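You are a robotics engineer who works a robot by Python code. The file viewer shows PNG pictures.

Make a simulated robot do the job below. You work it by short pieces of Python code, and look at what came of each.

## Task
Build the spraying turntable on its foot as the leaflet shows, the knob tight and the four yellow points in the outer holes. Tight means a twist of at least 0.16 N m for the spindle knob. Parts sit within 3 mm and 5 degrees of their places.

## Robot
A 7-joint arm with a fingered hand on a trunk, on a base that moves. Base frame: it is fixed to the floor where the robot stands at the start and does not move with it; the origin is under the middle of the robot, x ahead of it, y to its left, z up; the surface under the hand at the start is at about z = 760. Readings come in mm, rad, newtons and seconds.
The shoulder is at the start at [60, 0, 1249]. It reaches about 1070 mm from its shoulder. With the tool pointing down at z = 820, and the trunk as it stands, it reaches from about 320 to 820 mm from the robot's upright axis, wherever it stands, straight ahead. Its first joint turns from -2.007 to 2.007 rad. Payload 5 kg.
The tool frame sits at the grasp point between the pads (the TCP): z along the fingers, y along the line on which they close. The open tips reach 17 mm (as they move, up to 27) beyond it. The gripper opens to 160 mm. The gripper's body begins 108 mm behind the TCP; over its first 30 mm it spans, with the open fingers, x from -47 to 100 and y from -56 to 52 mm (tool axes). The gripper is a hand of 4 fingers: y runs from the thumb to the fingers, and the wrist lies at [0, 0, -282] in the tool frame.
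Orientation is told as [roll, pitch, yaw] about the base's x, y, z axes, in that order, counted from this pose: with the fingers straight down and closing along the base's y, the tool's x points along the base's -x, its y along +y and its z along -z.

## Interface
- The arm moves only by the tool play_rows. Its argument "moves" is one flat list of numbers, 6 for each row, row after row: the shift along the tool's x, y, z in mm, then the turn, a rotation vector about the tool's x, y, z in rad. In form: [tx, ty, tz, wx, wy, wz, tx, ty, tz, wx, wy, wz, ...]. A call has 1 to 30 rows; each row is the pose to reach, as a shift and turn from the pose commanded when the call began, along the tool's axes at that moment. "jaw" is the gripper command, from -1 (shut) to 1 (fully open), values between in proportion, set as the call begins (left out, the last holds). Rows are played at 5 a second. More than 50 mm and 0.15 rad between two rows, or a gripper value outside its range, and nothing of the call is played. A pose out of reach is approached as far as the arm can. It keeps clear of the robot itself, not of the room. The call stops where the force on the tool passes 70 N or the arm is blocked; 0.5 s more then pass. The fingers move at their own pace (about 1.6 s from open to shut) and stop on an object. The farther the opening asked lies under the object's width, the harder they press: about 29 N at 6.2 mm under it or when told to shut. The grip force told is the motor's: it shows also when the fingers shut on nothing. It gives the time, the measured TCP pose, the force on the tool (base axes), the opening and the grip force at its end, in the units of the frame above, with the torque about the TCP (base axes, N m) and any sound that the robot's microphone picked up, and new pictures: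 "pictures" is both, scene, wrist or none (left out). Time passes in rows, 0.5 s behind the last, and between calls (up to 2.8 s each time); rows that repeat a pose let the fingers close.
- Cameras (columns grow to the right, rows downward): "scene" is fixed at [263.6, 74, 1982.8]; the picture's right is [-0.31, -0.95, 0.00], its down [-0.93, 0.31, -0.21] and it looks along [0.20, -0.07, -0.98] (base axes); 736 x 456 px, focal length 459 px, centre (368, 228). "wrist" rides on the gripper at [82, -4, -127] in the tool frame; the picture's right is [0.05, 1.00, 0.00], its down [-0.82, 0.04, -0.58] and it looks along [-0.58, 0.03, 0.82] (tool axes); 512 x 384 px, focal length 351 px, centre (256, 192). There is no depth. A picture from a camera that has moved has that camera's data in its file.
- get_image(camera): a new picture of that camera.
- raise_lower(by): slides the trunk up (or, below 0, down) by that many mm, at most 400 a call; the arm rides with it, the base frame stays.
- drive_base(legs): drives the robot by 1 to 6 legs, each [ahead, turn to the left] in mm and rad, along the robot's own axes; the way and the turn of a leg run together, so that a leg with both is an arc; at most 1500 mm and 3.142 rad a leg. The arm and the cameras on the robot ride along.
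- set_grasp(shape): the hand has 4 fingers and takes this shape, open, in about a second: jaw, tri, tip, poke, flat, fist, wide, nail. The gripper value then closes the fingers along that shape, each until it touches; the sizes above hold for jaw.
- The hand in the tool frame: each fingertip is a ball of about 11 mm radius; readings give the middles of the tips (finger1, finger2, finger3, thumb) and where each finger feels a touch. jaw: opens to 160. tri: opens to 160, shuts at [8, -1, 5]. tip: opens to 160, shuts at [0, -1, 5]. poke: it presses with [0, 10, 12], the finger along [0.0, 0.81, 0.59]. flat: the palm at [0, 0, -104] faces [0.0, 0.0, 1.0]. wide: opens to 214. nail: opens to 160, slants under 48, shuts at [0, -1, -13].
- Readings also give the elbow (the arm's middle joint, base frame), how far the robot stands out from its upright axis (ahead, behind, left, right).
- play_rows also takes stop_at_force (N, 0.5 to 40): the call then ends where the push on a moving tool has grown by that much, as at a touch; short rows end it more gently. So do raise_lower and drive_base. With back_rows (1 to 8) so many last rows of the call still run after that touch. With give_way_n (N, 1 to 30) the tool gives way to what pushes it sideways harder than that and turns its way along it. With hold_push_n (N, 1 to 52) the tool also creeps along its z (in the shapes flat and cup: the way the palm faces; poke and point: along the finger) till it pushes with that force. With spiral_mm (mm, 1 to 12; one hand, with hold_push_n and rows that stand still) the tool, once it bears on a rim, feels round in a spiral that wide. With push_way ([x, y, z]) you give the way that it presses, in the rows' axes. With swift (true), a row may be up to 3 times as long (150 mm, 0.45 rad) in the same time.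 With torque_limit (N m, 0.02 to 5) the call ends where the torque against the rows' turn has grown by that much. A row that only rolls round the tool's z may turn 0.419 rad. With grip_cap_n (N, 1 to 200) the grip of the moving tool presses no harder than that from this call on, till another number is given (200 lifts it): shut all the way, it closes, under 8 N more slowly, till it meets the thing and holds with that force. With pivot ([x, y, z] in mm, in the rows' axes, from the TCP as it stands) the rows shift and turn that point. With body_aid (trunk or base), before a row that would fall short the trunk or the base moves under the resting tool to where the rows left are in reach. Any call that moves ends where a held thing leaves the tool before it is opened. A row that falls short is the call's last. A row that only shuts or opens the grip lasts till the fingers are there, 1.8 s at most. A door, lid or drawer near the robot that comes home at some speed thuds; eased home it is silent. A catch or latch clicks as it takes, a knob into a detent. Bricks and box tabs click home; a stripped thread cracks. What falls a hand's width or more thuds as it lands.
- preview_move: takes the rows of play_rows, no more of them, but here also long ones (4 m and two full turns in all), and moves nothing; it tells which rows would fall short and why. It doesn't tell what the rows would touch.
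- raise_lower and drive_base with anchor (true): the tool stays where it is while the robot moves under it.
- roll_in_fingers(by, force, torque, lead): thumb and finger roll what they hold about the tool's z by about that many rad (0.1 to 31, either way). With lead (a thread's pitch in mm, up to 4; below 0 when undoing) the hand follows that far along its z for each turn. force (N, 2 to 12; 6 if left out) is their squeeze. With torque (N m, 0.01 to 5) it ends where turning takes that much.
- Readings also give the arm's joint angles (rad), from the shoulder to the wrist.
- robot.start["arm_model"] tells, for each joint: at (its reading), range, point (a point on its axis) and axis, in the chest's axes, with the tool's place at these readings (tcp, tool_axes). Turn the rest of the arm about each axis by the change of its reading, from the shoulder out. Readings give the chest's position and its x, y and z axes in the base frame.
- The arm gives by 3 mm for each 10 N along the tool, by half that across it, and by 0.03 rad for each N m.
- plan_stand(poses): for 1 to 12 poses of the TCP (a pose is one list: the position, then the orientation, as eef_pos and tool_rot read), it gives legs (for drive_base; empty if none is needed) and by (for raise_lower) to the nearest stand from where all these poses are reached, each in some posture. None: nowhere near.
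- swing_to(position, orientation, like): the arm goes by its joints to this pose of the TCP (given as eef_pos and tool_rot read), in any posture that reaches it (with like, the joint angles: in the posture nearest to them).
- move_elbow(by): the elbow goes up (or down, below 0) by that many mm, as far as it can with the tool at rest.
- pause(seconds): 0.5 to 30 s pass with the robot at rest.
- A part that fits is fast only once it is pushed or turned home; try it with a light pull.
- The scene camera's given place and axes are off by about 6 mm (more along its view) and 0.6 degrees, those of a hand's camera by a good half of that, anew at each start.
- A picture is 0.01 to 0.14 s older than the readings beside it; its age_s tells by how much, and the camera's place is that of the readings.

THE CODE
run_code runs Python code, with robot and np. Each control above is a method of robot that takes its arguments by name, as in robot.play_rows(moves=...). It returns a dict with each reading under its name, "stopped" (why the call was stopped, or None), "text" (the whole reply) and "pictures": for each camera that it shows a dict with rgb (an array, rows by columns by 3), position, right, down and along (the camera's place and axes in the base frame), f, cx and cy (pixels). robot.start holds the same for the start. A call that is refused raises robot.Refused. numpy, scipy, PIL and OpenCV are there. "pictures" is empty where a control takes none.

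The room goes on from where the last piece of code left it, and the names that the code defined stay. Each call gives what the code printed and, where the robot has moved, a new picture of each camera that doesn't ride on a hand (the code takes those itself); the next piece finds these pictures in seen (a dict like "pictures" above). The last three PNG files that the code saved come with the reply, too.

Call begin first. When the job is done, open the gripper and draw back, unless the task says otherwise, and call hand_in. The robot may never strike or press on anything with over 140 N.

Request:
begin()

```text
The code runs in /workdir/runs/start0.
time_s: 0.0
eef_pos: [389.4, -339.1, 1197.8]
tool_rot: [0.0, -0.001, 0.0]
contact_force: [0.2, -0.6, 0.1]
torque: [0.0, 0.04, -0.02]
grip_width: 160.0
finger_force: 0.0
shape: jaw
fingertips: [[29.9, 90.0, 6.3], [-1.1, 89.8, 7.4], [-29.4, 89.6, 6.4], [-0.4, -91.7, 4.8]]
joint angles: [1.513, 0.232, 0.808, 1.88, -0.552, 1.306, -2.569]
elbow: [97.4, -113.8, 1619.9]
trunk travel left (down, up): [-858.0, 132.0]
robot x, y, heading: [2.1, 1.6, 0.004]
stands out: [454.0, 302.0, 345.0, 446.0]
chest position: [-0.7, -0.1, 1248.7]
chest axes: [[1.0, 0.0, 0.0], [0.0, 1.0, 0.0], [0.0, 0.0, 1.0]]
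at 0 s; pictures: scene
```

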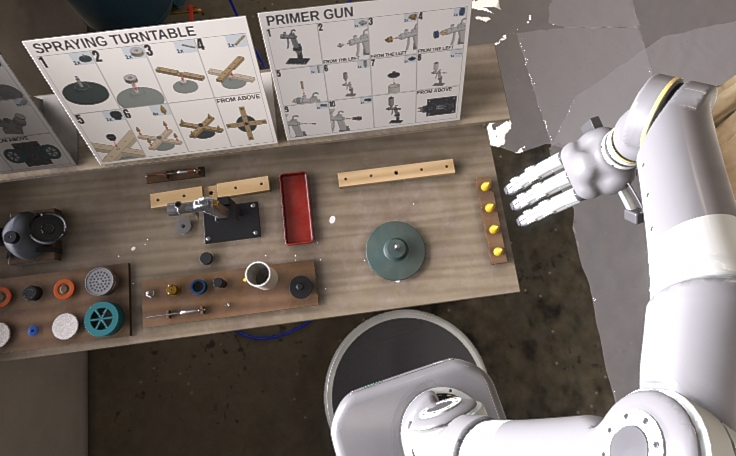

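```python
from PIL import Image
import cv2
print(robot.start.keys())
print(robot.start['arm_model'])
p=robot.start['pictures']['scene']
print({k:v for k,v in p.items() if k!='rgb'})
im=Image.fromarray(p['rgb'])
im.crop((10,0,290,180)).resize((1400,900),Image.BICUBIC).save('a.png')
im.crop((120,140,540,340)).resize((1680,800),Image.BICUBIC).save('b.png')
r=robot.get_image(camera='wrist')
print(r.keys())
Image.fromarray(r['pictures']['wrist']['rgb']).save('c.png')
print(r['text'])
```

```text
dict_keys(['stopped', 'text', 'time_s', 'eef_pos', 'tool_rot', 'contact_force', 'torque', 'grip_width', 'finger_force', 'shape', 'fingertips', 'joint angles', 'elbow', 'trunk travel left (down, up)', 'robot x, y, heading', 'stands out', 'chest position', 'chest axes', 'pictures', 'arm_model'])
{'at': [1.51355, 0.23143, 0.80844, 1.87955, -0.55222, 1.30533, -2.56947], 'range': [[-1.95477, 1.95477], [-0.31416, 2.70526], [-2.56563, 2.56563], [0.03491, 2.56563], [-2.86234, 2.86234], [-2.86234, 2.86234], [-3.00197, 3.00197]], 'point': [[60.0, 0.1, -99.9], [60.0, 0.1, 0.1], [61.5, -26.5, 113.0], [95.1, -113.4, 370.4], [195.4, -196.3, 349.0], [388.0, -338.1, 229.6], [388.0, -338.1, 159.6]], 'axis': [[0.0, 0.0, -1.0], [0.9984, 0.0572, 0.0], [0.0131, -0.229, 0.9733], [0.6491, 0.7424, 0.1659], [0.7206, -0.5303, -0.4466], [0.7283, 0.468, -0.5005], [-0.0001, -0.0006, -1.0]], 'slides': [False, False, False, False, False, False, False], 'tcp': [388.0, -338.3, -52.2], 'tool_axes': [[-1.0, 0.0007, 0.0001], [0.0007, 1.0, -0.0006], [-0.0001, -0.0006, -1.0]]}
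{'position': array([ 263.6,   74. , 1982.8]), 'right': array([-0.3126, -0.9499,  0.    ]), 'down': array([-0.9279,  0.3054, -0.2138]), 'along': array([ 0.203 , -0.0668, -0.9769]), 'f': 459.2, 'cx': 368.0, 'cy': 228.0, 'age_s': 0.033}
dict_keys(['stopped', 'text', 'taken', 'pictures'])
taken
at 0 s; pictures: a.png, b.png, c.png
```

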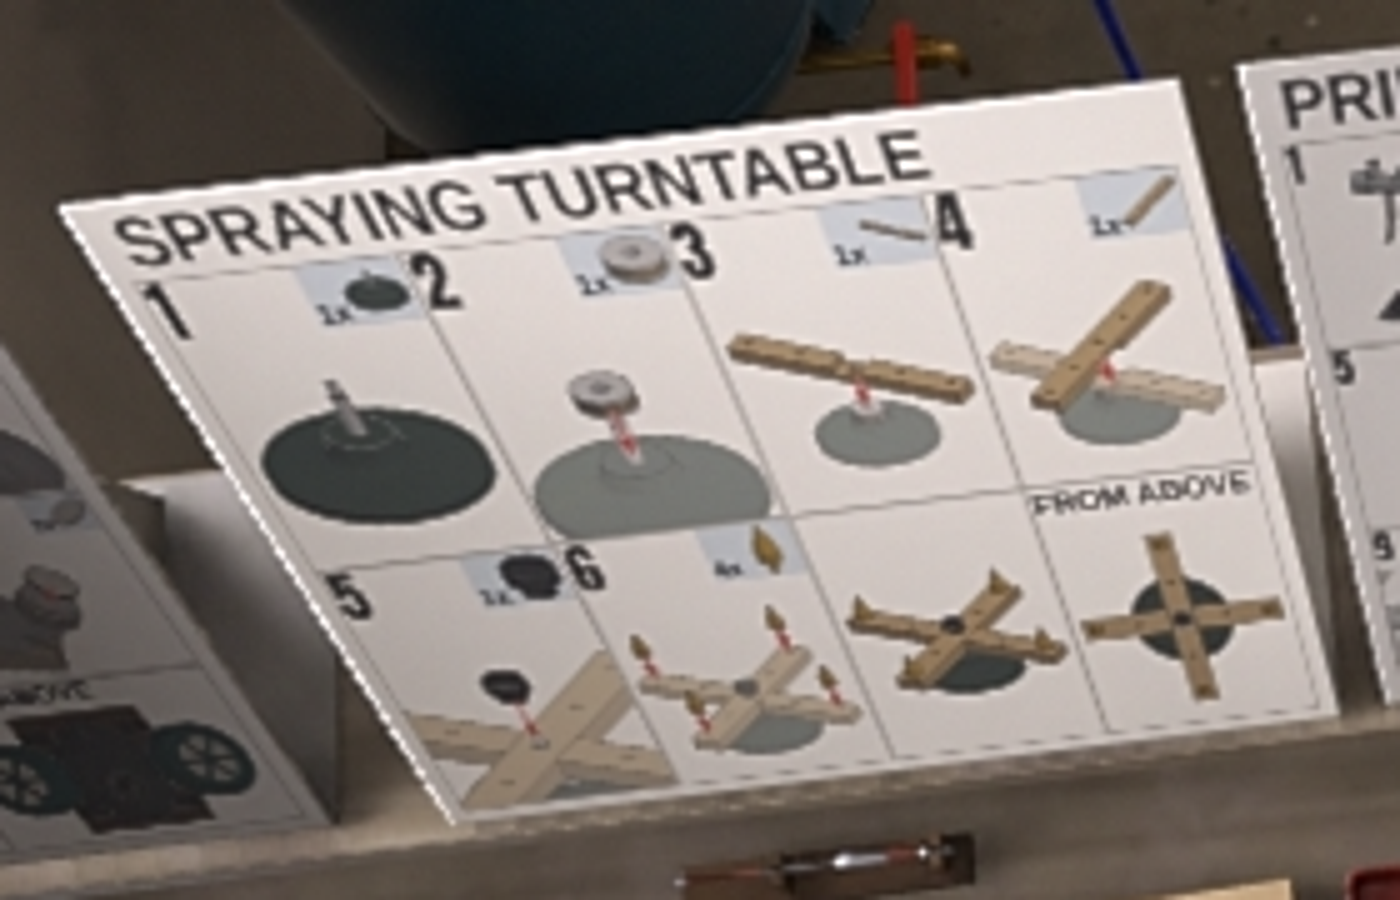

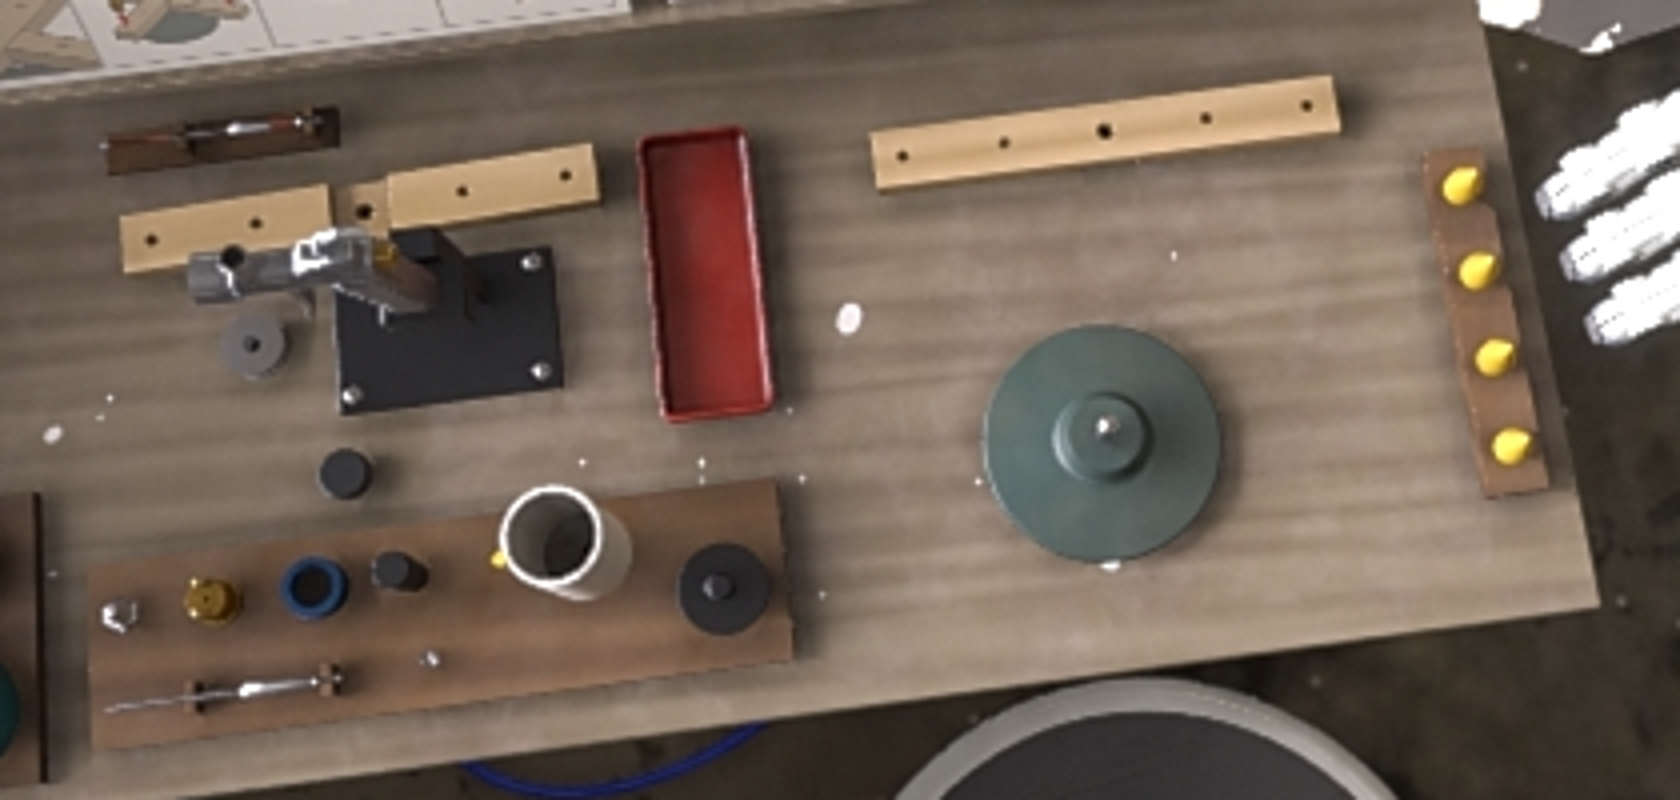

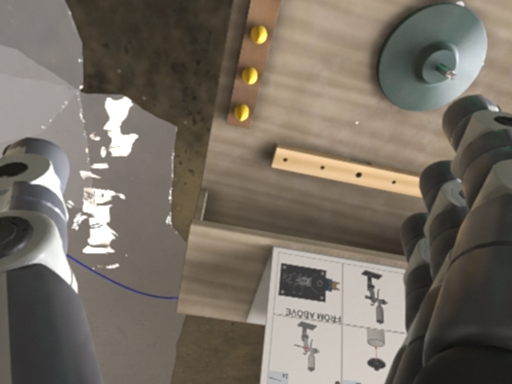

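```python
from scipy.spatial.transform import Rotation as Rot
np.set_printoptions(precision=3,suppress=True,linewidth=150)
R0=np.diag([-1.,1,-1])
def Rof(rpy): return Rot.from_euler('xyz',rpy).as_matrix()@R0
def rpyof(R): return Rot.from_matrix(R@R0.T).as_euler('xyz')
def ray(p,u,v):
    d=np.array(p['along'])+np.array(p['right'])*(u-p['cx'])/p['f']+np.array(p['down'])*(v-p['cy'])/p['f']
    return np.array(p['position'],float),d/np.linalg.norm(d)
def hit(p,u,v,z):
    o,d=ray(p,u,v); return o+d*(z-o[2])/d[2]
def proj(p,X):
    d=np.array(X,float)-np.array(p['position'])
    return np.array([p['cx']+p['f']*(d@p['right'])/(d@p['along']),p['cy']+p['f']*(d@p['down'])/(d@p['along'])])
def tri(obs):
    A=np.zeros((3,3));b=np.zeros(3)
    for p,u,v in obs:
        o,d=ray(p,u,v);M=np.eye(3)-np.outer(d,d);A+=M;b+=M@o
    X=np.linalg.solve(A,b)
    return X,[np.round(proj(p,X)-[u,v],1) for p,u,v in obs]
S0=robot.start['pictures']['scene']
W0=r['pictures']['wrist']
print({k:v for k,v in W0.items() if k!='rgb'})
def sb(x,y): return 120+x/4-0.375,140+y/4-0.375
for n,(x,y),z in [('foot',(1102,442),770),('spindle',(1106,426),830),('barA c',(1104,131),775),('barA l',(902,156),775),('barA r',(1306,105),775),('barB c',(364,211),770),('barB l',(151,240),775),('barB r',(565,175),775),('washer',(252,344),768),('knob',(344,473),780),('p1',(1460,186),790),('p4',(1511,447),790),('gun',(330,255),930),('gunnose',(195,280),930),('plate',(450,330),765),('tablecorner',(1598,605),760),('tableedge',(200,795),760),('cup',(552,535),860),('tray',(705,275),770)]:
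    print(n,hit(S0,*sb(x,y),z))
print(tri([(S0,*sb(1104,131)),(W0,359,175)]))
print(tri([(S0,*sb(1306,105)),(W0,286,160)]))
print(tri([(S0,*sb(1106,426)),(W0,452,75)]))
```

```text
{'position': array([ 306. , -342.8, 1323.9]), 'right': array([-0.051,  0.999, -0.   ]), 'down': array([0.816, 0.041, 0.577]), 'along': array([ 0.576,  0.029, -0.817]), 'f': 350.7, 'cx': 256.0, 'cy': 192.0, 'age_s': 0.031}
foot [435.381 -58.921 770.   ]
spindle [435.851 -58.117 830.   ]
barA c [ 640.285 -130.398  775.   ]
barA l [666.672   7.756 775.   ]
barA r [ 614.421 -269.654  775.   ]
barB c [746.187 370.853 770.   ]
barB l [769.586 512.692 775.   ]
barB r [726.065 232.055 775.   ]
washer [679.399 466.262 768.   ]
knob [570.936 424.782 780.   ]
p1 [ 523.02  -344.488  790.   ]
p4 [ 345.345 -311.063  790.   ]
gun [662.37  357.475 930.   ]
gunnose [672.42  437.047 930.   ]
plate [647.84  336.975 765.   ]
tablecorner [ 230.873 -336.285  760.   ]
tableedge [400.365 569.838 760.   ]
cup [473.359 289.665 860.   ]
tray [629.227 160.904 770.   ]
(array([ 644.124, -132.519,  771.513]), [array([ 0.2, -1. ]), array([ 0.9, -1.4])])
(array([ 617.114, -271.604,  774.895]), [array([ 0.3, -1. ]), array([ 0.9, -1.4])])
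(array([439.444, -59.255, 824.911]), [array([-0.2, -1.1]), array([ 0.9, -2.1])])
at 0 s; pictures: none, as the robot has not moved
```

```python
print(tri([(S0,461,119),(W0,274,247)]))
X=tri([(S0,461,119),(W0,274,247)])[0]
for u,v in [(102,166),(277,142),(287,141)]: print(hit(S0,u,v,X[2]))
for z in [1000,1050,1100,1150]:
    print(z,hit(S0,23,41,z),hit(S0,245,16,z),np.linalg.norm(hit(S0,23,41,z)-hit(S0,245,16,z)))
print(np.linalg.norm(hit(S0,102,166,X[2])-hit(S0,277,142,X[2])))
last=robot.start
def upd(r):
    global last
    if 'eef_pos' in r: last=r
    return r
def cur():
    return np.array(last['eef_pos'],float),Rof(last['tool_rot'])
def rows_to(P,R,step=45,astep=0.14,frm=None,nmin=1):
    p0,Rc=frm if frm else cur()
    d=Rc.T@(np.array(P,float)-p0); w=Rot.from_matrix(Rc.T@R).as_rotvec()
    n=int(max(nmin,np.ceil(np.linalg.norm(d)/step),np.ceil(np.linalg.norm(w)/astep)))
    return [list(np.r_[d,w]*(i+1)/n) for i in range(n)]
def flat(rows): return [float(x) for r_ in rows for x in r_]
def brief(r):
    print('t',r.get('time_s'),'pos',r.get('eef_pos'),'rot',r.get('tool_rot'),'F',r.get('contact_force'),'T',r.get('torque'),'w',r.get('grip_width'),'ff',r.get('finger_force'),'stop',r.get('stopped'))
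def go(P,R=None,step=45,astep=0.14,verbose=True,**kw):
    if R is None: R=cur()[1]
    for _ in range(4):
        rows=rows_to(P,R,step,astep)
        r=upd(robot.play_rows(moves=flat(rows[:30]),**kw))
        if len(rows)<=30 or r['stopped']: break
    if verbose: brief(r)
    return r
def prev(P,R):
    r=robot.preview_move(moves=flat(rows_to(P,R)[:30])); print(r['text']); return r
def Ry(yaw): return Rof([0,0,yaw])
def wp(name=None,scale=2):
    p=robot.get_image(camera='wrist')['pictures']['wrist']
    if name: Image.fromarray(p['rgb']).resize((512*scale,384*scale),Image.BICUBIC).save(name)
    return p
prev([450,-60,1050],Ry(-0.185))
prev([560,400,1150],Ry(-0.185))
```

```text
(array([ 666.282, -297.283,  949.406]), [array([ 0.3, -0.5]), array([ 0.6, -0.7])])
[818.825 556.029 949.406]
[747.534 144.866 949.406]
[742.492 121.339 949.406]
1000 [1164.551  651.086 1000.   ] [1063.899  126.199 1000.   ] 534.4510547361207
1050 [1118.715  621.727 1050.   ] [1023.184  123.543 1050.   ] 507.260830136196
1100 [1072.879  592.368 1100.   ] [ 982.468  120.887 1100.   ] 480.0706055362712
1150 [1027.043  563.008 1150.   ] [ 941.753  118.232 1150.   ] 452.8803809363464
417.29767361200425
every row is in reach
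fingertips at the last pose, as now bent (base frame): [[436.0, 35.0, 1042.0], [465.0, 29.0, 1042.0], [495.0, 24.0, 1042.0], [432.0, -150.0, 1045.0]]
every row is in reach
fingertips at the last pose, as now bent (base frame): [[546.0, 495.0, 1142.0], [576.0, 489.0, 1142.0], [605.0, 484.0, 1141.0], [542.0, 310.0, 1145.0]]
at 0 s; pictures: scene
```

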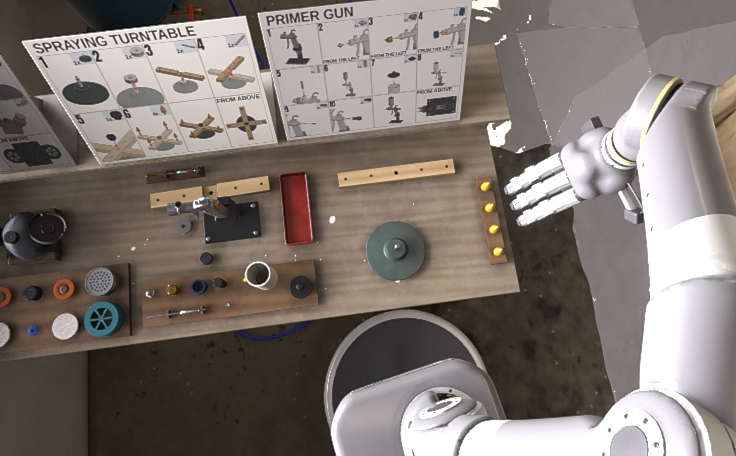

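```python
r=go([480,0,1200],Ry(-0.185))
W1=wp('a.png')
r=go([560,390,1230],Ry(-0.185))
W2=wp('b.png')
print(r['text'])
```

```text
t 2.1 pos [478.7, 1.0, 1200.7] rot [-0.005, -0.001, -0.188] F [0.2, 0.3, -0.1] T [0.01, 0.0, 0.01] w 160.0 ff 0.0 stop None
t 4.6 pos [560.4, 388.6, 1229.7] rot [0.005, 0.002, -0.187] F [-0.1, -0.2, 0.2] T [-0.03, -0.03, -0.05] w 160.0 ff 0.0 stop None
time_s: 4.6
eef_pos: [560.4, 388.6, 1229.7]
tool_rot: [0.005, 0.002, -0.187]
contact_force: [-0.1, -0.2, 0.2]
torque: [-0.03, -0.03, -0.05]
grip_width: 160.0
finger_force: 0.0
shape: jaw
fingertips: [[30.2, 89.5, 6.3], [-0.2, 90.2, 6.7], [-30.3, 89.6, 5.9], [-0.4, -91.7, 4.8]]
joint angles: [-0.148, 0.71, 0.895, 1.222, -1.066, 1.735, -0.939]
elbow: [323.4, 72.9, 1526.9]
joints allow a turn about the tool's z of: [4.189, -2.094]
trunk travel left (down, up): [-858.0, 132.0]
robot x, y, heading: [2.1, 1.6, 0.004]
stands out: [622.0, 302.0, 497.0, 345.0]
chest position: [-0.4, 0.3, 1248.9]
chest axes: [[1.0, 0.0, -0.0002], [0.0, 1.0, -0.0003], [0.0002, 0.0003, 1.0]]
at 5 s; pictures: scene, a.png, b.png
```

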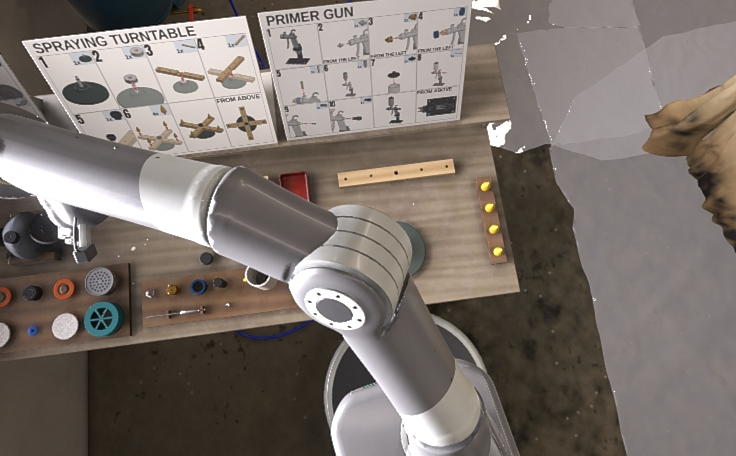

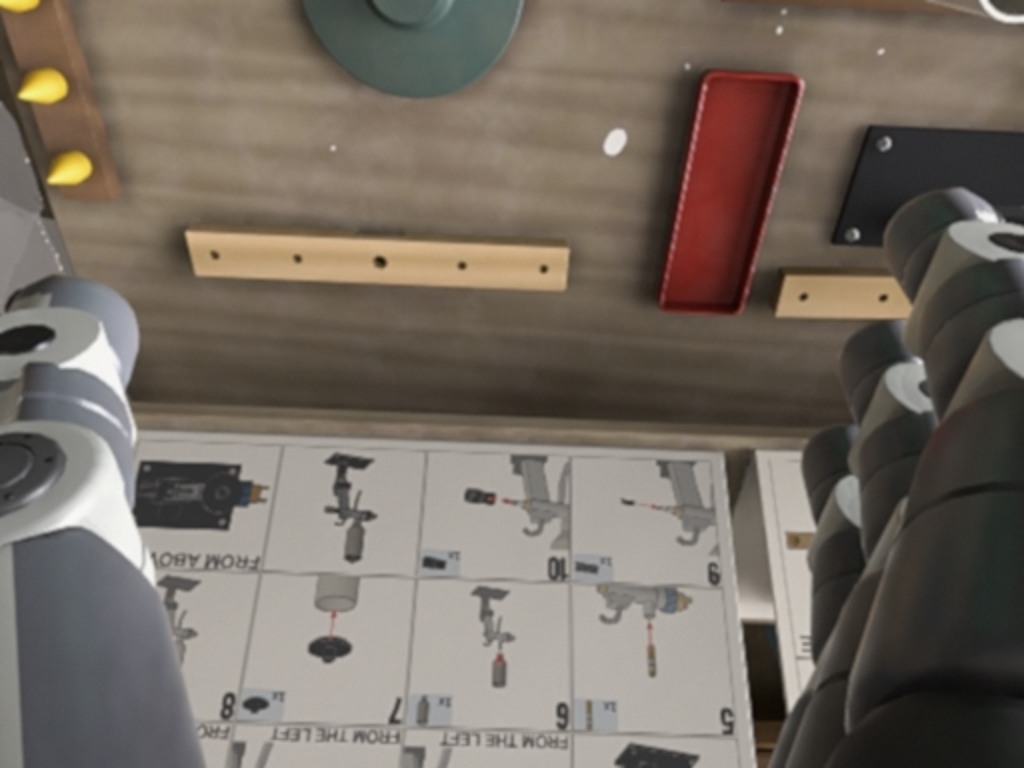

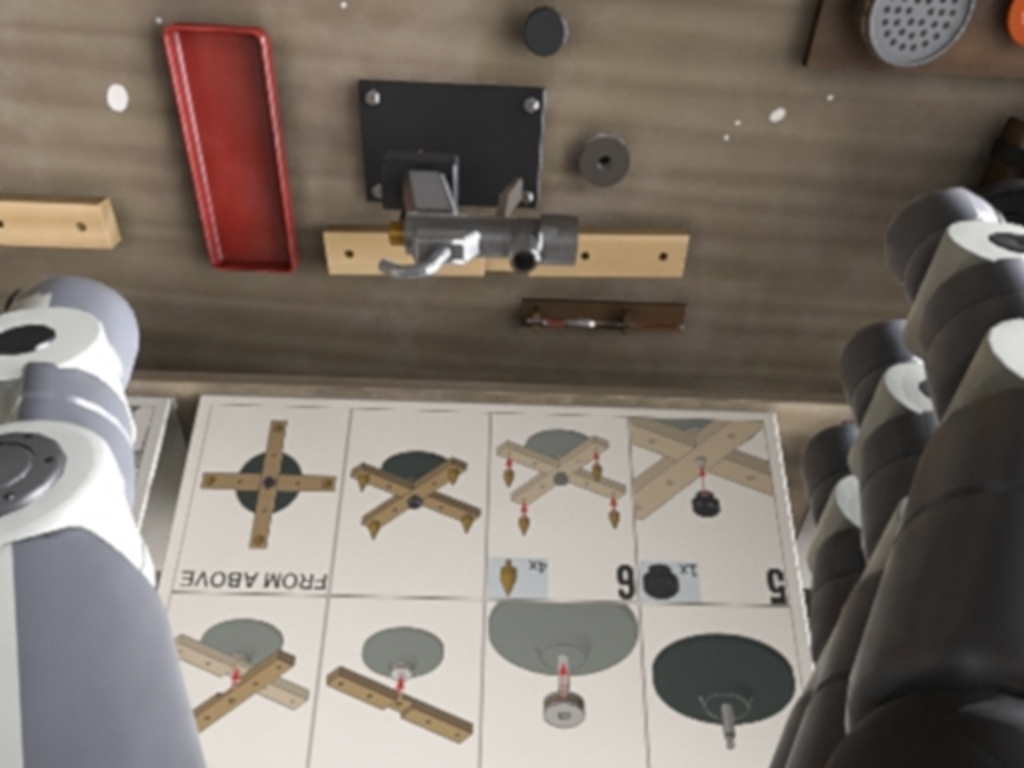

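```python
r=go([680,350,1220],Rof([0,-0.3,-0.185]))
W3=wp()
Image.fromarray(W3['rgb'][::-1,::-1]).resize((1536,1152),Image.BICUBIC).save('a.png')
```

```text
t 5.7 pos [677.2, 349.6, 1219.7] rot [-0.001, -0.293, -0.18] F [-0.5, -0.2, -0.2] T [-0.01, -0.01, -0.04] w 160.0 ff 0.1 stop None
at 6 s; pictures: scene, a.png
```

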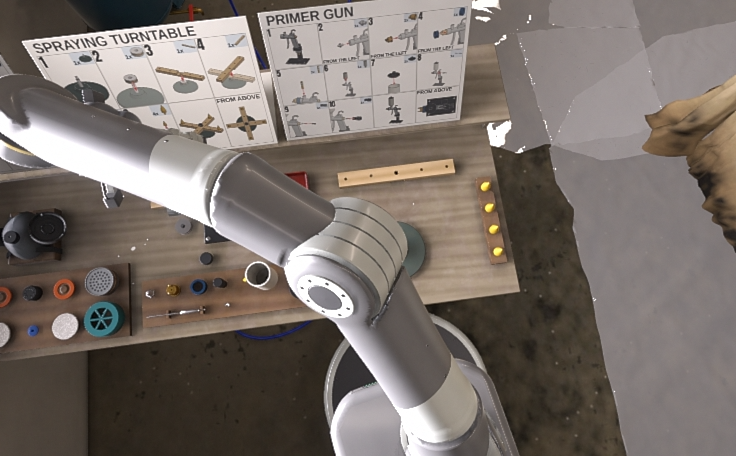

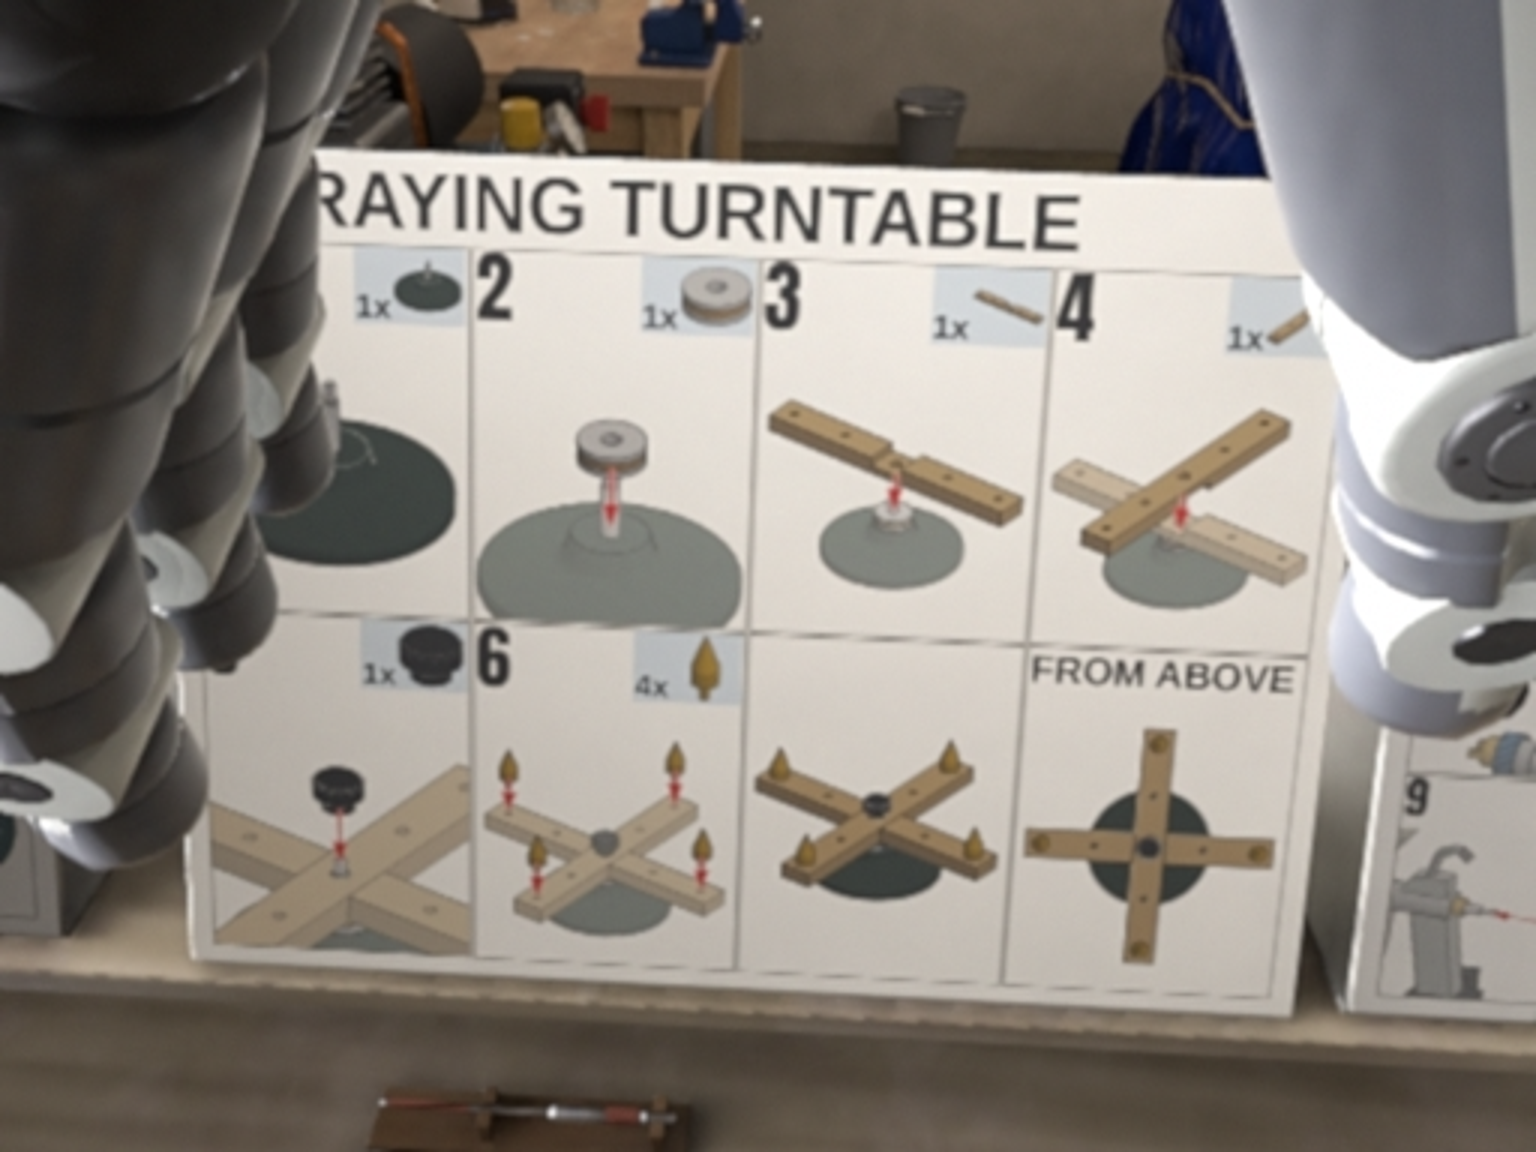

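```python
r=go([560,440,1200],Ry(-0.185))
r=go([520,460,1060],Ry(-0.185))
W4=wp('a.png',3)
r=go([480,300,1060],Ry(-0.185))
W5=wp('b.png',3)
```

```text
t 7.0 pos [561.7, 441.4, 1201.5] rot [0.0, -0.008, -0.186] F [1.1, -0.8, -0.1] T [-0.01, 0.05, 0.0] w 160.0 ff 0.0 stop None
t 8.3 pos [520.4, 460.5, 1060.0] rot [-0.004, 0.0, -0.189] F [-0.8, -1.0, -0.6] T [-0.01, -0.07, -0.01] w 160.0 ff 0.1 stop None
t 9.6 pos [480.2, 300.7, 1058.3] rot [0.004, 0.003, -0.18] F [0.1, -0.6, 0.0] T [-0.01, 0.04, 0.04] w 160.0 ff 0.0 stop None
at 10 s; pictures: scene, a.png, b.png
```

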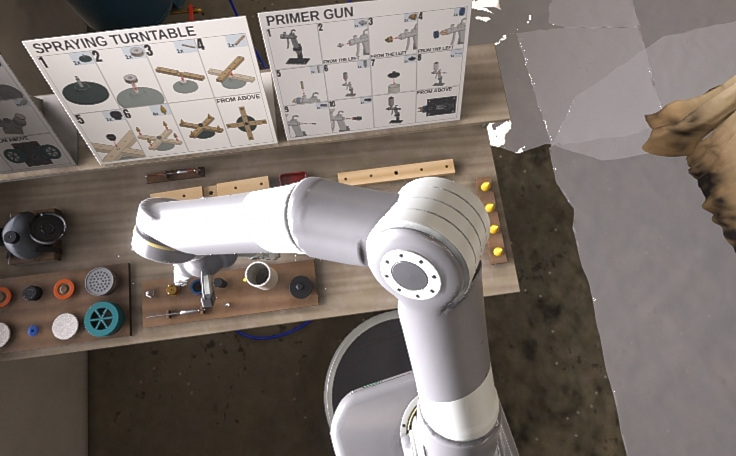

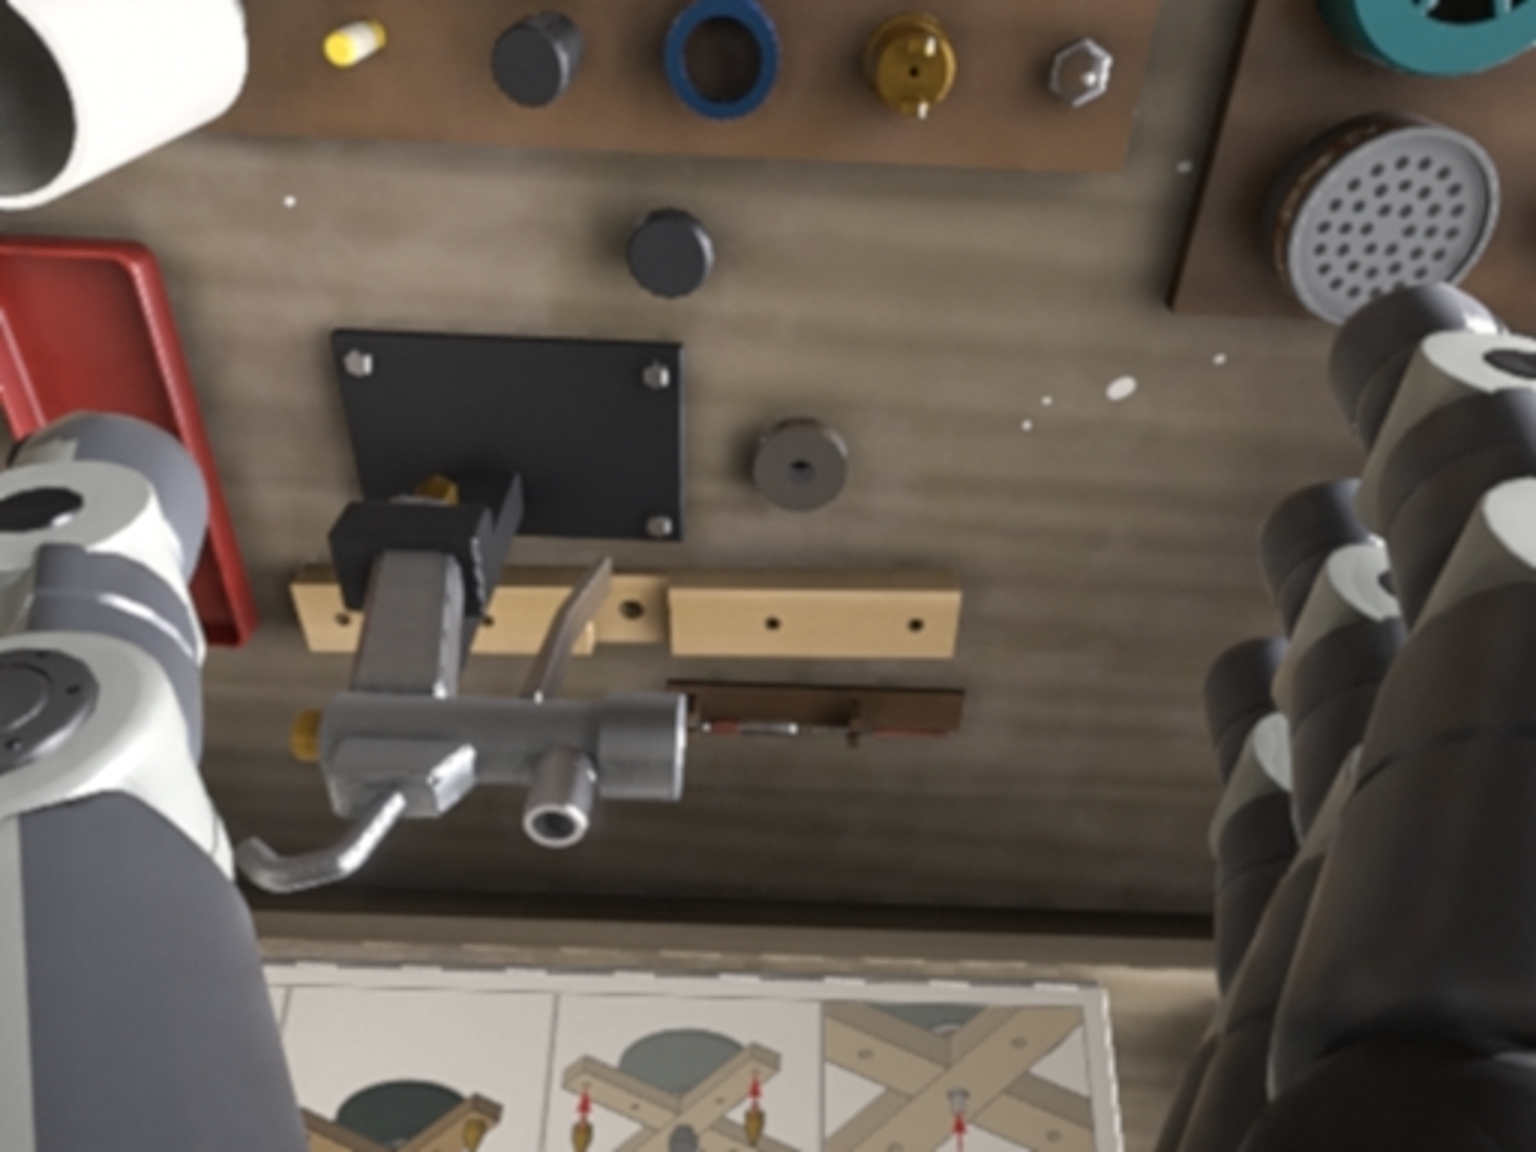

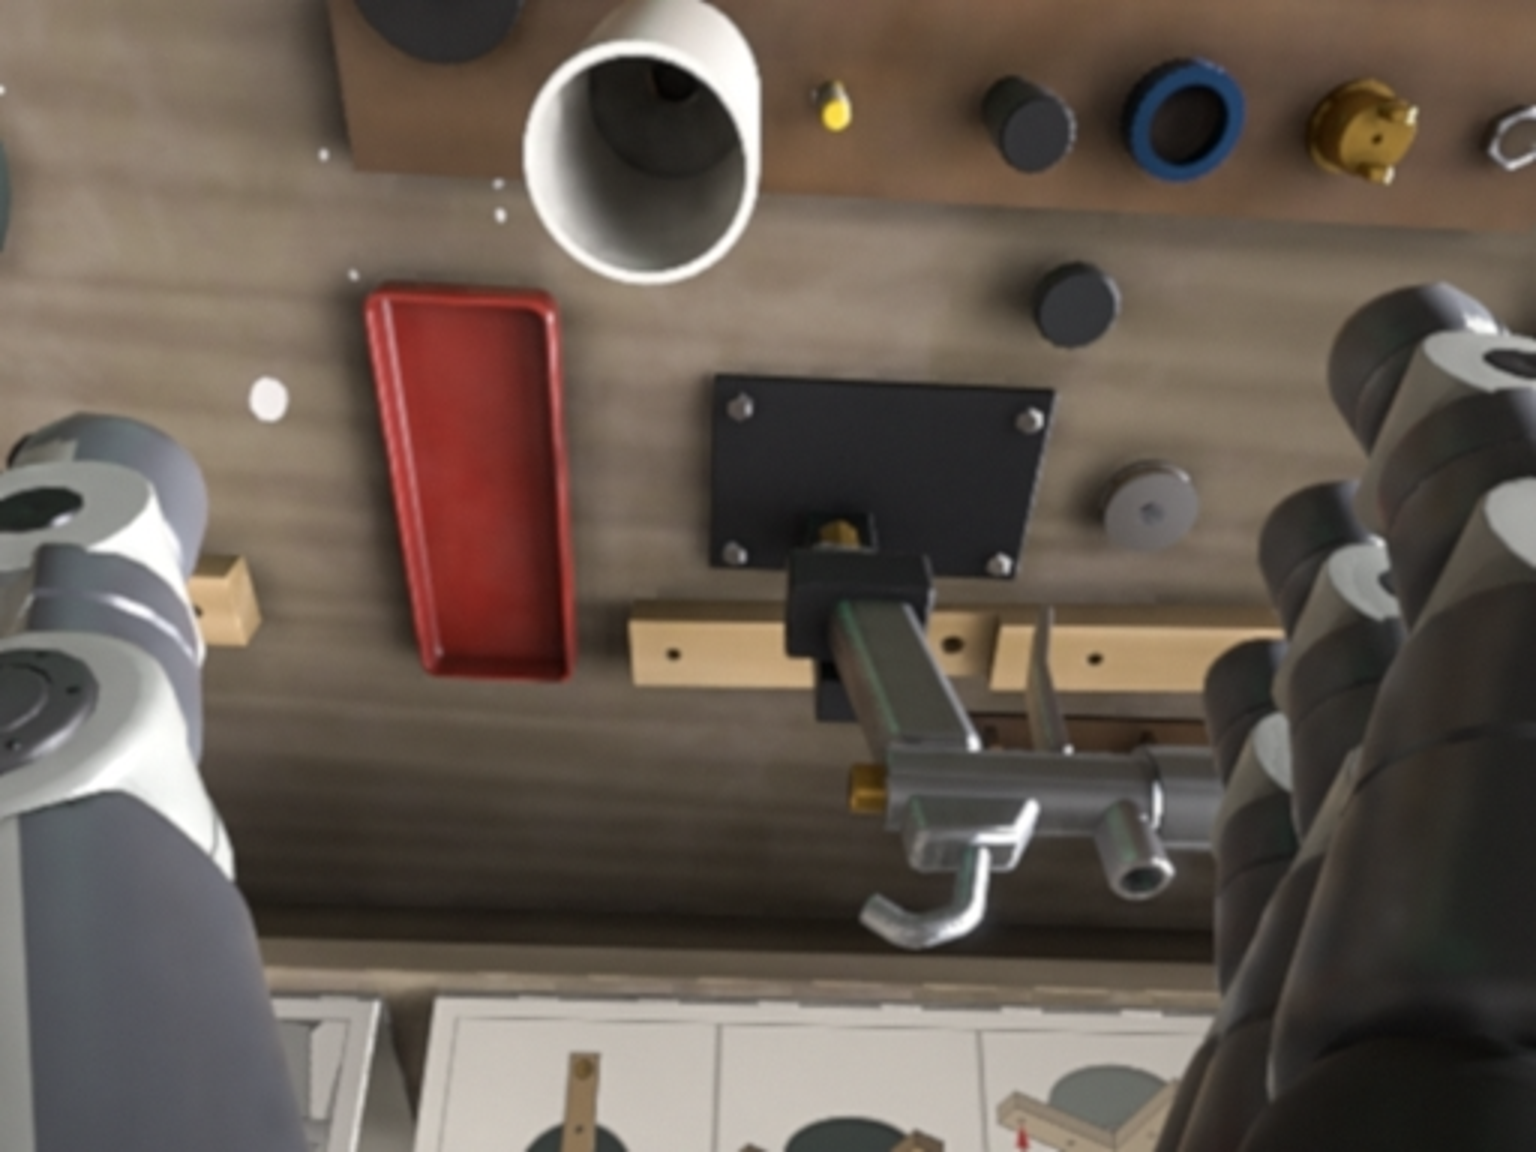

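```python
def s3(x,y): return (x+0.5)/3-0.5,(y+0.5)/3-0.5
def s2(x,y): return (x+0.5)/2-0.5,(y+0.5)/2-0.5
TH=-0.185
nT=np.array([np.cos(TH),np.sin(TH),0]); tT=np.array([-np.sin(TH),np.cos(TH),0])
def tb(X): return np.array([X@nT,X@tT,X[2]])
def bt(a,b,z): return nT*a+tT*b+np.array([0,0,z])
def T(n,obs):
    X,e=tri(obs); print(n,X,'table',tb(X),e); return X
T('hooktip',[(W4,*s3(250,850)),(W5,*s3(872,908)),(W2,*s2(384,265))])
T('hooktop',[(W4,*s3(290,885)),(W5,*s3(922,942))])
T('cupport',[(W4,*s3(555,822)),(W5,*s3(1141,878)),(W2,*s2(524,260))])
T('nose',[(W4,*s3(684,745)),(W2,*s2(577,240))])
T('brass',[(W4,*s3(295,735)),(W5,*s3(851,788)),(W2,*s2(390,234))])
T('trigger',[(W4,*s3(608,560)),(W5,*s3(1050,608)),(W2,*s2(520,180))])
T('bearing',[(W4,*s3(800,467)),(W5,*s3(1151,511)),(W2,*s2(604,161))])
T('knob',[(W4,*s3(669,254)),(W5,*s3(1075,306)),(W2,*s2(544,32))])
T('B c',[(W4,*s3(631,609)),(W5,*s3(952,644))])
T('B h1',[(W4,*s3(344,619)),(W5,*s3(673,654)),(W2,*s2(349,253))])
T('B h4',[(W4,*s3(772,623)),(W5,*s3(1095,659)),(W2,*s2(585,256))])
T('B h5',[(W4,*s3(915,625)),(W2,*s2(663,257)),(S0,*sb(151,240))])
T('plate1',[(W4,*s3(683,343)),(W5,*s3(1055,390)),(W2,*s2(545,88))])
T('plate2',[(W4,*s3(682,541)),(W5,*s3(1016,578))])
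T('plate3',[(W4,*s3(332,330)),(W5,*s3(715,374)),(W2,*s2(359,80))])
T('spot',[(W4,*s3(290,201)),(W2,*s2(344,5)),(S0,*sb(583,462))])
T('spot2',[(W4,*s3(1121,388)),(W2,*s2(777,115)),(S0,*sb(52,434))])
T('spot3',[(W5,*s3(268,399)),(W2,*s2(117,98)),(W1,*s2(615,142))])
T('leaf corner',[(W5,*s3(435,998)),(W2,*s2(201,396)),(S0,277,142)])
T('leaf corner2',[(W4,*s3(1106,985)),(W2,*s2(776,412)),(S0,102,166)])
T('leaf top',[(W3,511-s3(316,151)[0],383-s3(316,151)[1]),(S0,68,36)])
T('needle rest',[(W4,*s3(964,690)),(W2,*s2(686,303))])
T('needle rest',[(W4,*s3(668,680)),(W2,*s2(521,298))])
T('needle tip',[(W4,*s3(955,735)),(W2,*s2(684,328))])
T('clamp',[(W4,*s3(350,503)),(W5,*s3(792,550))])
T('clamp',[(W4,*s3(489,508)),(W5,*s3(928,556))])
T('post',[(W4,*s3(520,475)),(W5,*s3(873,513))])
T('cup',[(W5,*s3(641,162)),(S0,*sb(552,535))])
T('board',[(W4,*s3(1122,168)),(S0,*sb(88,562))])
T('board2',[(W4,*s3(1172,310)),(S0,*sb(40,492))])
T('gunknob',[(W4,*s3(531,66)),(W5,*s3(1036,133))])
T('ring',[(W4,*s3(721,60)),(W5,*s3(1186,125))])
T('cap',[(W4,*s3(913,72)),(W5,*s3(1376,139))])
```

```text
hooktip [ 634.721  306.672 1005.218] table [ 567.479  418.194 1005.218] [array([ 0.3, -0.4]), array([0.3, 0.3]), array([-0.5,  0. ])]
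hooktop [ 639.823  318.534 1013.516] table [ 570.312  430.791 1013.516] [array([ 0.1, -0.5]), array([-0. ,  0.5])]
cupport [648.227 382.528 992.508] table [566.802 495.239 992.508] [array([ 0.1, -0.6]), array([0.5, 0.3]), array([-0.5,  0.3])]
nose [652.935 415.121 963.254] table [565.433 528.142 963.254] [array([-0.1, -0. ]), array([0., 0.])]
brass [633.592 303.833 963.086] table [566.892 415.195 963.086] [array([ 1.1, -0.4]), array([0.1, 0.9]), array([-0.9, -0.4])]
trigger [642.712 382.909 873.915] table [561.31  494.599 873.915] [array([ 0. , -0.6]), array([0.1, 0.5]), array([-0.1,  0.1])]
bearing [670.196 451.323 774.394] table [575.74  566.902 774.394] [array([-0.1, -0.2]), array([0.1, 0. ]), array([-0. ,  0.2])]
knob [566.66  412.073 777.192] table [481.192 509.276 777.192] [array([-0. , -0.5]), array([-0.1,  0.4]), array([-0. ,  0.1])]
B c [739.73  358.906 771.561] table [661.088 488.852 771.561] [array([ 0. , -0.5]), array([-0.1,  0.5])]
B h1 [719.674 221.335 781.336] table [666.68  349.94  781.336] [array([-0.1, -0.6]), array([0.3, 0.2]), array([-0.3,  0.3])]
B h4 [749.949 428.34  781.771] table [658.36  558.981 781.771] [array([ 0.3, -0.5]), array([0.3, 0.3]), array([-0.5,  0.2])]
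B h5 [754.707 498.43  796.475] table [650.144 628.75  796.475] [array([2. , 2.6]), array([1.7, 0.8]), array([2.8, 1.3])]
plate1 [609.324 408.693 763.499] table [523.749 513.802 763.499] [array([-0.1, -0.5]), array([0.2, 0.1]), array([-0.2,  0.3])]
plate2 [704.628 391.004 769.462] table [620.681 513.946 769.462] [array([ 0. , -0.6]), array([-0.1,  0.6])]
plate3 [583.26  262.898 763.933] table [524.948 365.7   763.933] [array([ 0.3, -0.5]), array([0.1, 0.6]), array([-0.4, -0.1])]
spot [528.401 271.721 779.432] table [469.402 364.281 779.432] [array([-0.9,  1.4]), array([ 1.4, -0.9]), array([0.5, 0. ])]
spot2 [647.141 589.525 792.021] table [527.657 698.505 792.021] [array([2.2, 3.7]), array([2.8, 0.3]), array([3.4, 1.2])]
spot3 [570.838  66.739 761.879] table [548.821 170.604 761.879] [array([0.5, 0.7]), array([-0.2, -0.3]), array([-0.2, -0.3])]
leaf corner [741.954 140.741 951.528] table [703.405 274.819 951.528] [array([2.9, 2.8]), array([0.7, 0.4]), array([2.1, 1.3])]
leaf corner2 [817.122 552.11  947.486] table [701.62  692.995 947.486] [array([2.6, 0.7]), array([0.9, 1.2]), array([2.2, 0.5])]
leaf top [ 965.023  459.855 1201.268] table [ 863.968  629.521 1201.268] [array([-10. ,  -2.3]), array([-5.6,  1.1])]
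needle rest [814.007 520.343 773.996] table [704.401 661.197 773.996] [array([0.1, 0. ]), array([-0.1, -0. ])]
needle rest [791.27  366.957 768.202] table [710.267 506.246 768.202] [array([-0.1, -0.1]), array([0.1, 0.1])]
needle tip [830.588 514.075 790.149] table [721.853 658.087 790.149] [array([0.9, 0.3]), array([-0.7, -0.2])]
clamp [615.873 290.171 857.478] table [551.988 398.507 857.478] [array([ 0. , -0.7]), array([-0.1,  0.6])]
clamp [624.395 340.455 858.442] table [551.115 449.501 858.442] [array([ 0. , -0.6]), array([-0.1,  0.5])]
post [658.438 324.858 770.525] table [587.446 440.432 770.525] [array([ 0. , -0.8]), array([-0.1,  0.8])]
cup [455.488 273.706 940.977] table [397.368 352.821 940.977] [array([1.1, 4.2]), array([0.5, 1.1])]
board [546.763 571.765 835.488] table [432.259 662.584 835.488] [array([1.6, 5.5]), array([1.3, 1.8])]
board2 [614.114 608.207 792.819] table [491.757 710.793 792.819] [array([3.2, 2.5]), array([1.9, 0.8])]
gunknob [487.995 386.137 820.004] table [408.64  469.313 820.004] [array([-0. , -0.6]), array([-0.1,  0.5])]
ring [498.969 444.559 791.526] table [408.679 528.757 791.526] [array([ 0. , -0.5]), array([-0.2,  0.4])]
cap [510.621 508.887 797.36 ] table [408.3  594.13 797.36] [array([ 0.1, -0.5]), array([-0.2,  0.4])]
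at 10 s; pictures: none, as the robot has not moved
```

```python
V={}
V.update(W0=W0,W1=W1,W2=W2,W4=W4,W5=W5)
def look(name,P,R,save=None,scale=2,**kw):
    r=go(P,R,**kw)
    r=upd(robot.pause(seconds=0.6))
    p=wp(save,scale); p['tcp']=cur(); V[name]=p
    return p
go([440,100,1080],Ry(TH))
F=np.array([437,-59,0.])
def around(F,yaw,d,z): return F-np.array([np.cos(yaw),np.sin(yaw),0])*d+[0,0,z]
look('f0',around(F,TH,30,960),Ry(TH),'a.png')
look('f1',around(F,TH+1.2,60,960),Ry(TH+1.2),'b.png')
print(last['joint angles'],last["joints allow a turn about the tool's z of"] if "joints allow a turn about the tool's z of" in last else '')
look('f2',around(F,TH-1.2,60,960),Ry(TH-1.2),'c.png')
print(last['text'])
```

```text
t 11.1 pos [440.1, 98.3, 1078.4] rot [0.004, -0.001, -0.185] F [0.0, -0.1, -0.5] T [0.01, 0.04, -0.03] w 160.0 ff 0.1 stop None
t 12.9 pos [407.5, -53.5, 960.8] rot [0.0, 0.001, -0.186] F [-0.2, -0.4, 0.4] T [0.01, -0.01, -0.04] w 160.0 ff 0.1 stop None
t 16.3 pos [405.0, -109.0, 960.2] rot [0.001, 0.0, 1.011] F [-0.1, -0.1, -1.0] T [0.0, -0.01, 0.0] w 160.0 ff 0.1 stop None
[1.248, 0.679, 1.045, 2.382, -1.262, 0.784, -2.157] 
t 21.0 pos [425.4, -0.6, 959.7] rot [-0.002, -0.004, -1.384] F [-0.7, -0.5, -0.8] T [-0.03, -0.03, 0.02] w 160.0 ff 0.0 stop None
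time_s: 21.6
eef_pos: [425.6, -0.4, 959.6]
tool_rot: [0.0, -0.003, -1.38]
contact_force: [-0.4, 0.3, -0.5]
mean force: [-0.14, -0.1, 0.18]
torque: [0.01, 0.03, 0.01]
grip_width: 160.0
finger_force: 0.2
shape: jaw
fingertips: [[30.2, 89.5, 6.3], [-0.2, 90.2, 6.7], [-30.3, 89.6, 5.9], [-0.4, -91.7, 4.8]]
joint angles: [0.667, 0.503, 0.728, 2.374, -0.895, 0.576, 0.342]
elbow: [245.8, -108.4, 1575.0]
trunk travel left (down, up): [-858.0, 132.0]
robot x, y, heading: [2.1, 1.6, 0.004]
stands out: [534.0, 302.0, 345.0, 345.0]
chest position: [1.0, -0.0, 1249.3]
chest axes: [[1.0, 0.0, -0.0001], [0.0, 1.0, -0.0001], [0.0001, 0.0001, 1.0]]
at 22 s; pictures: scene, a.png, b.png, c.png
```

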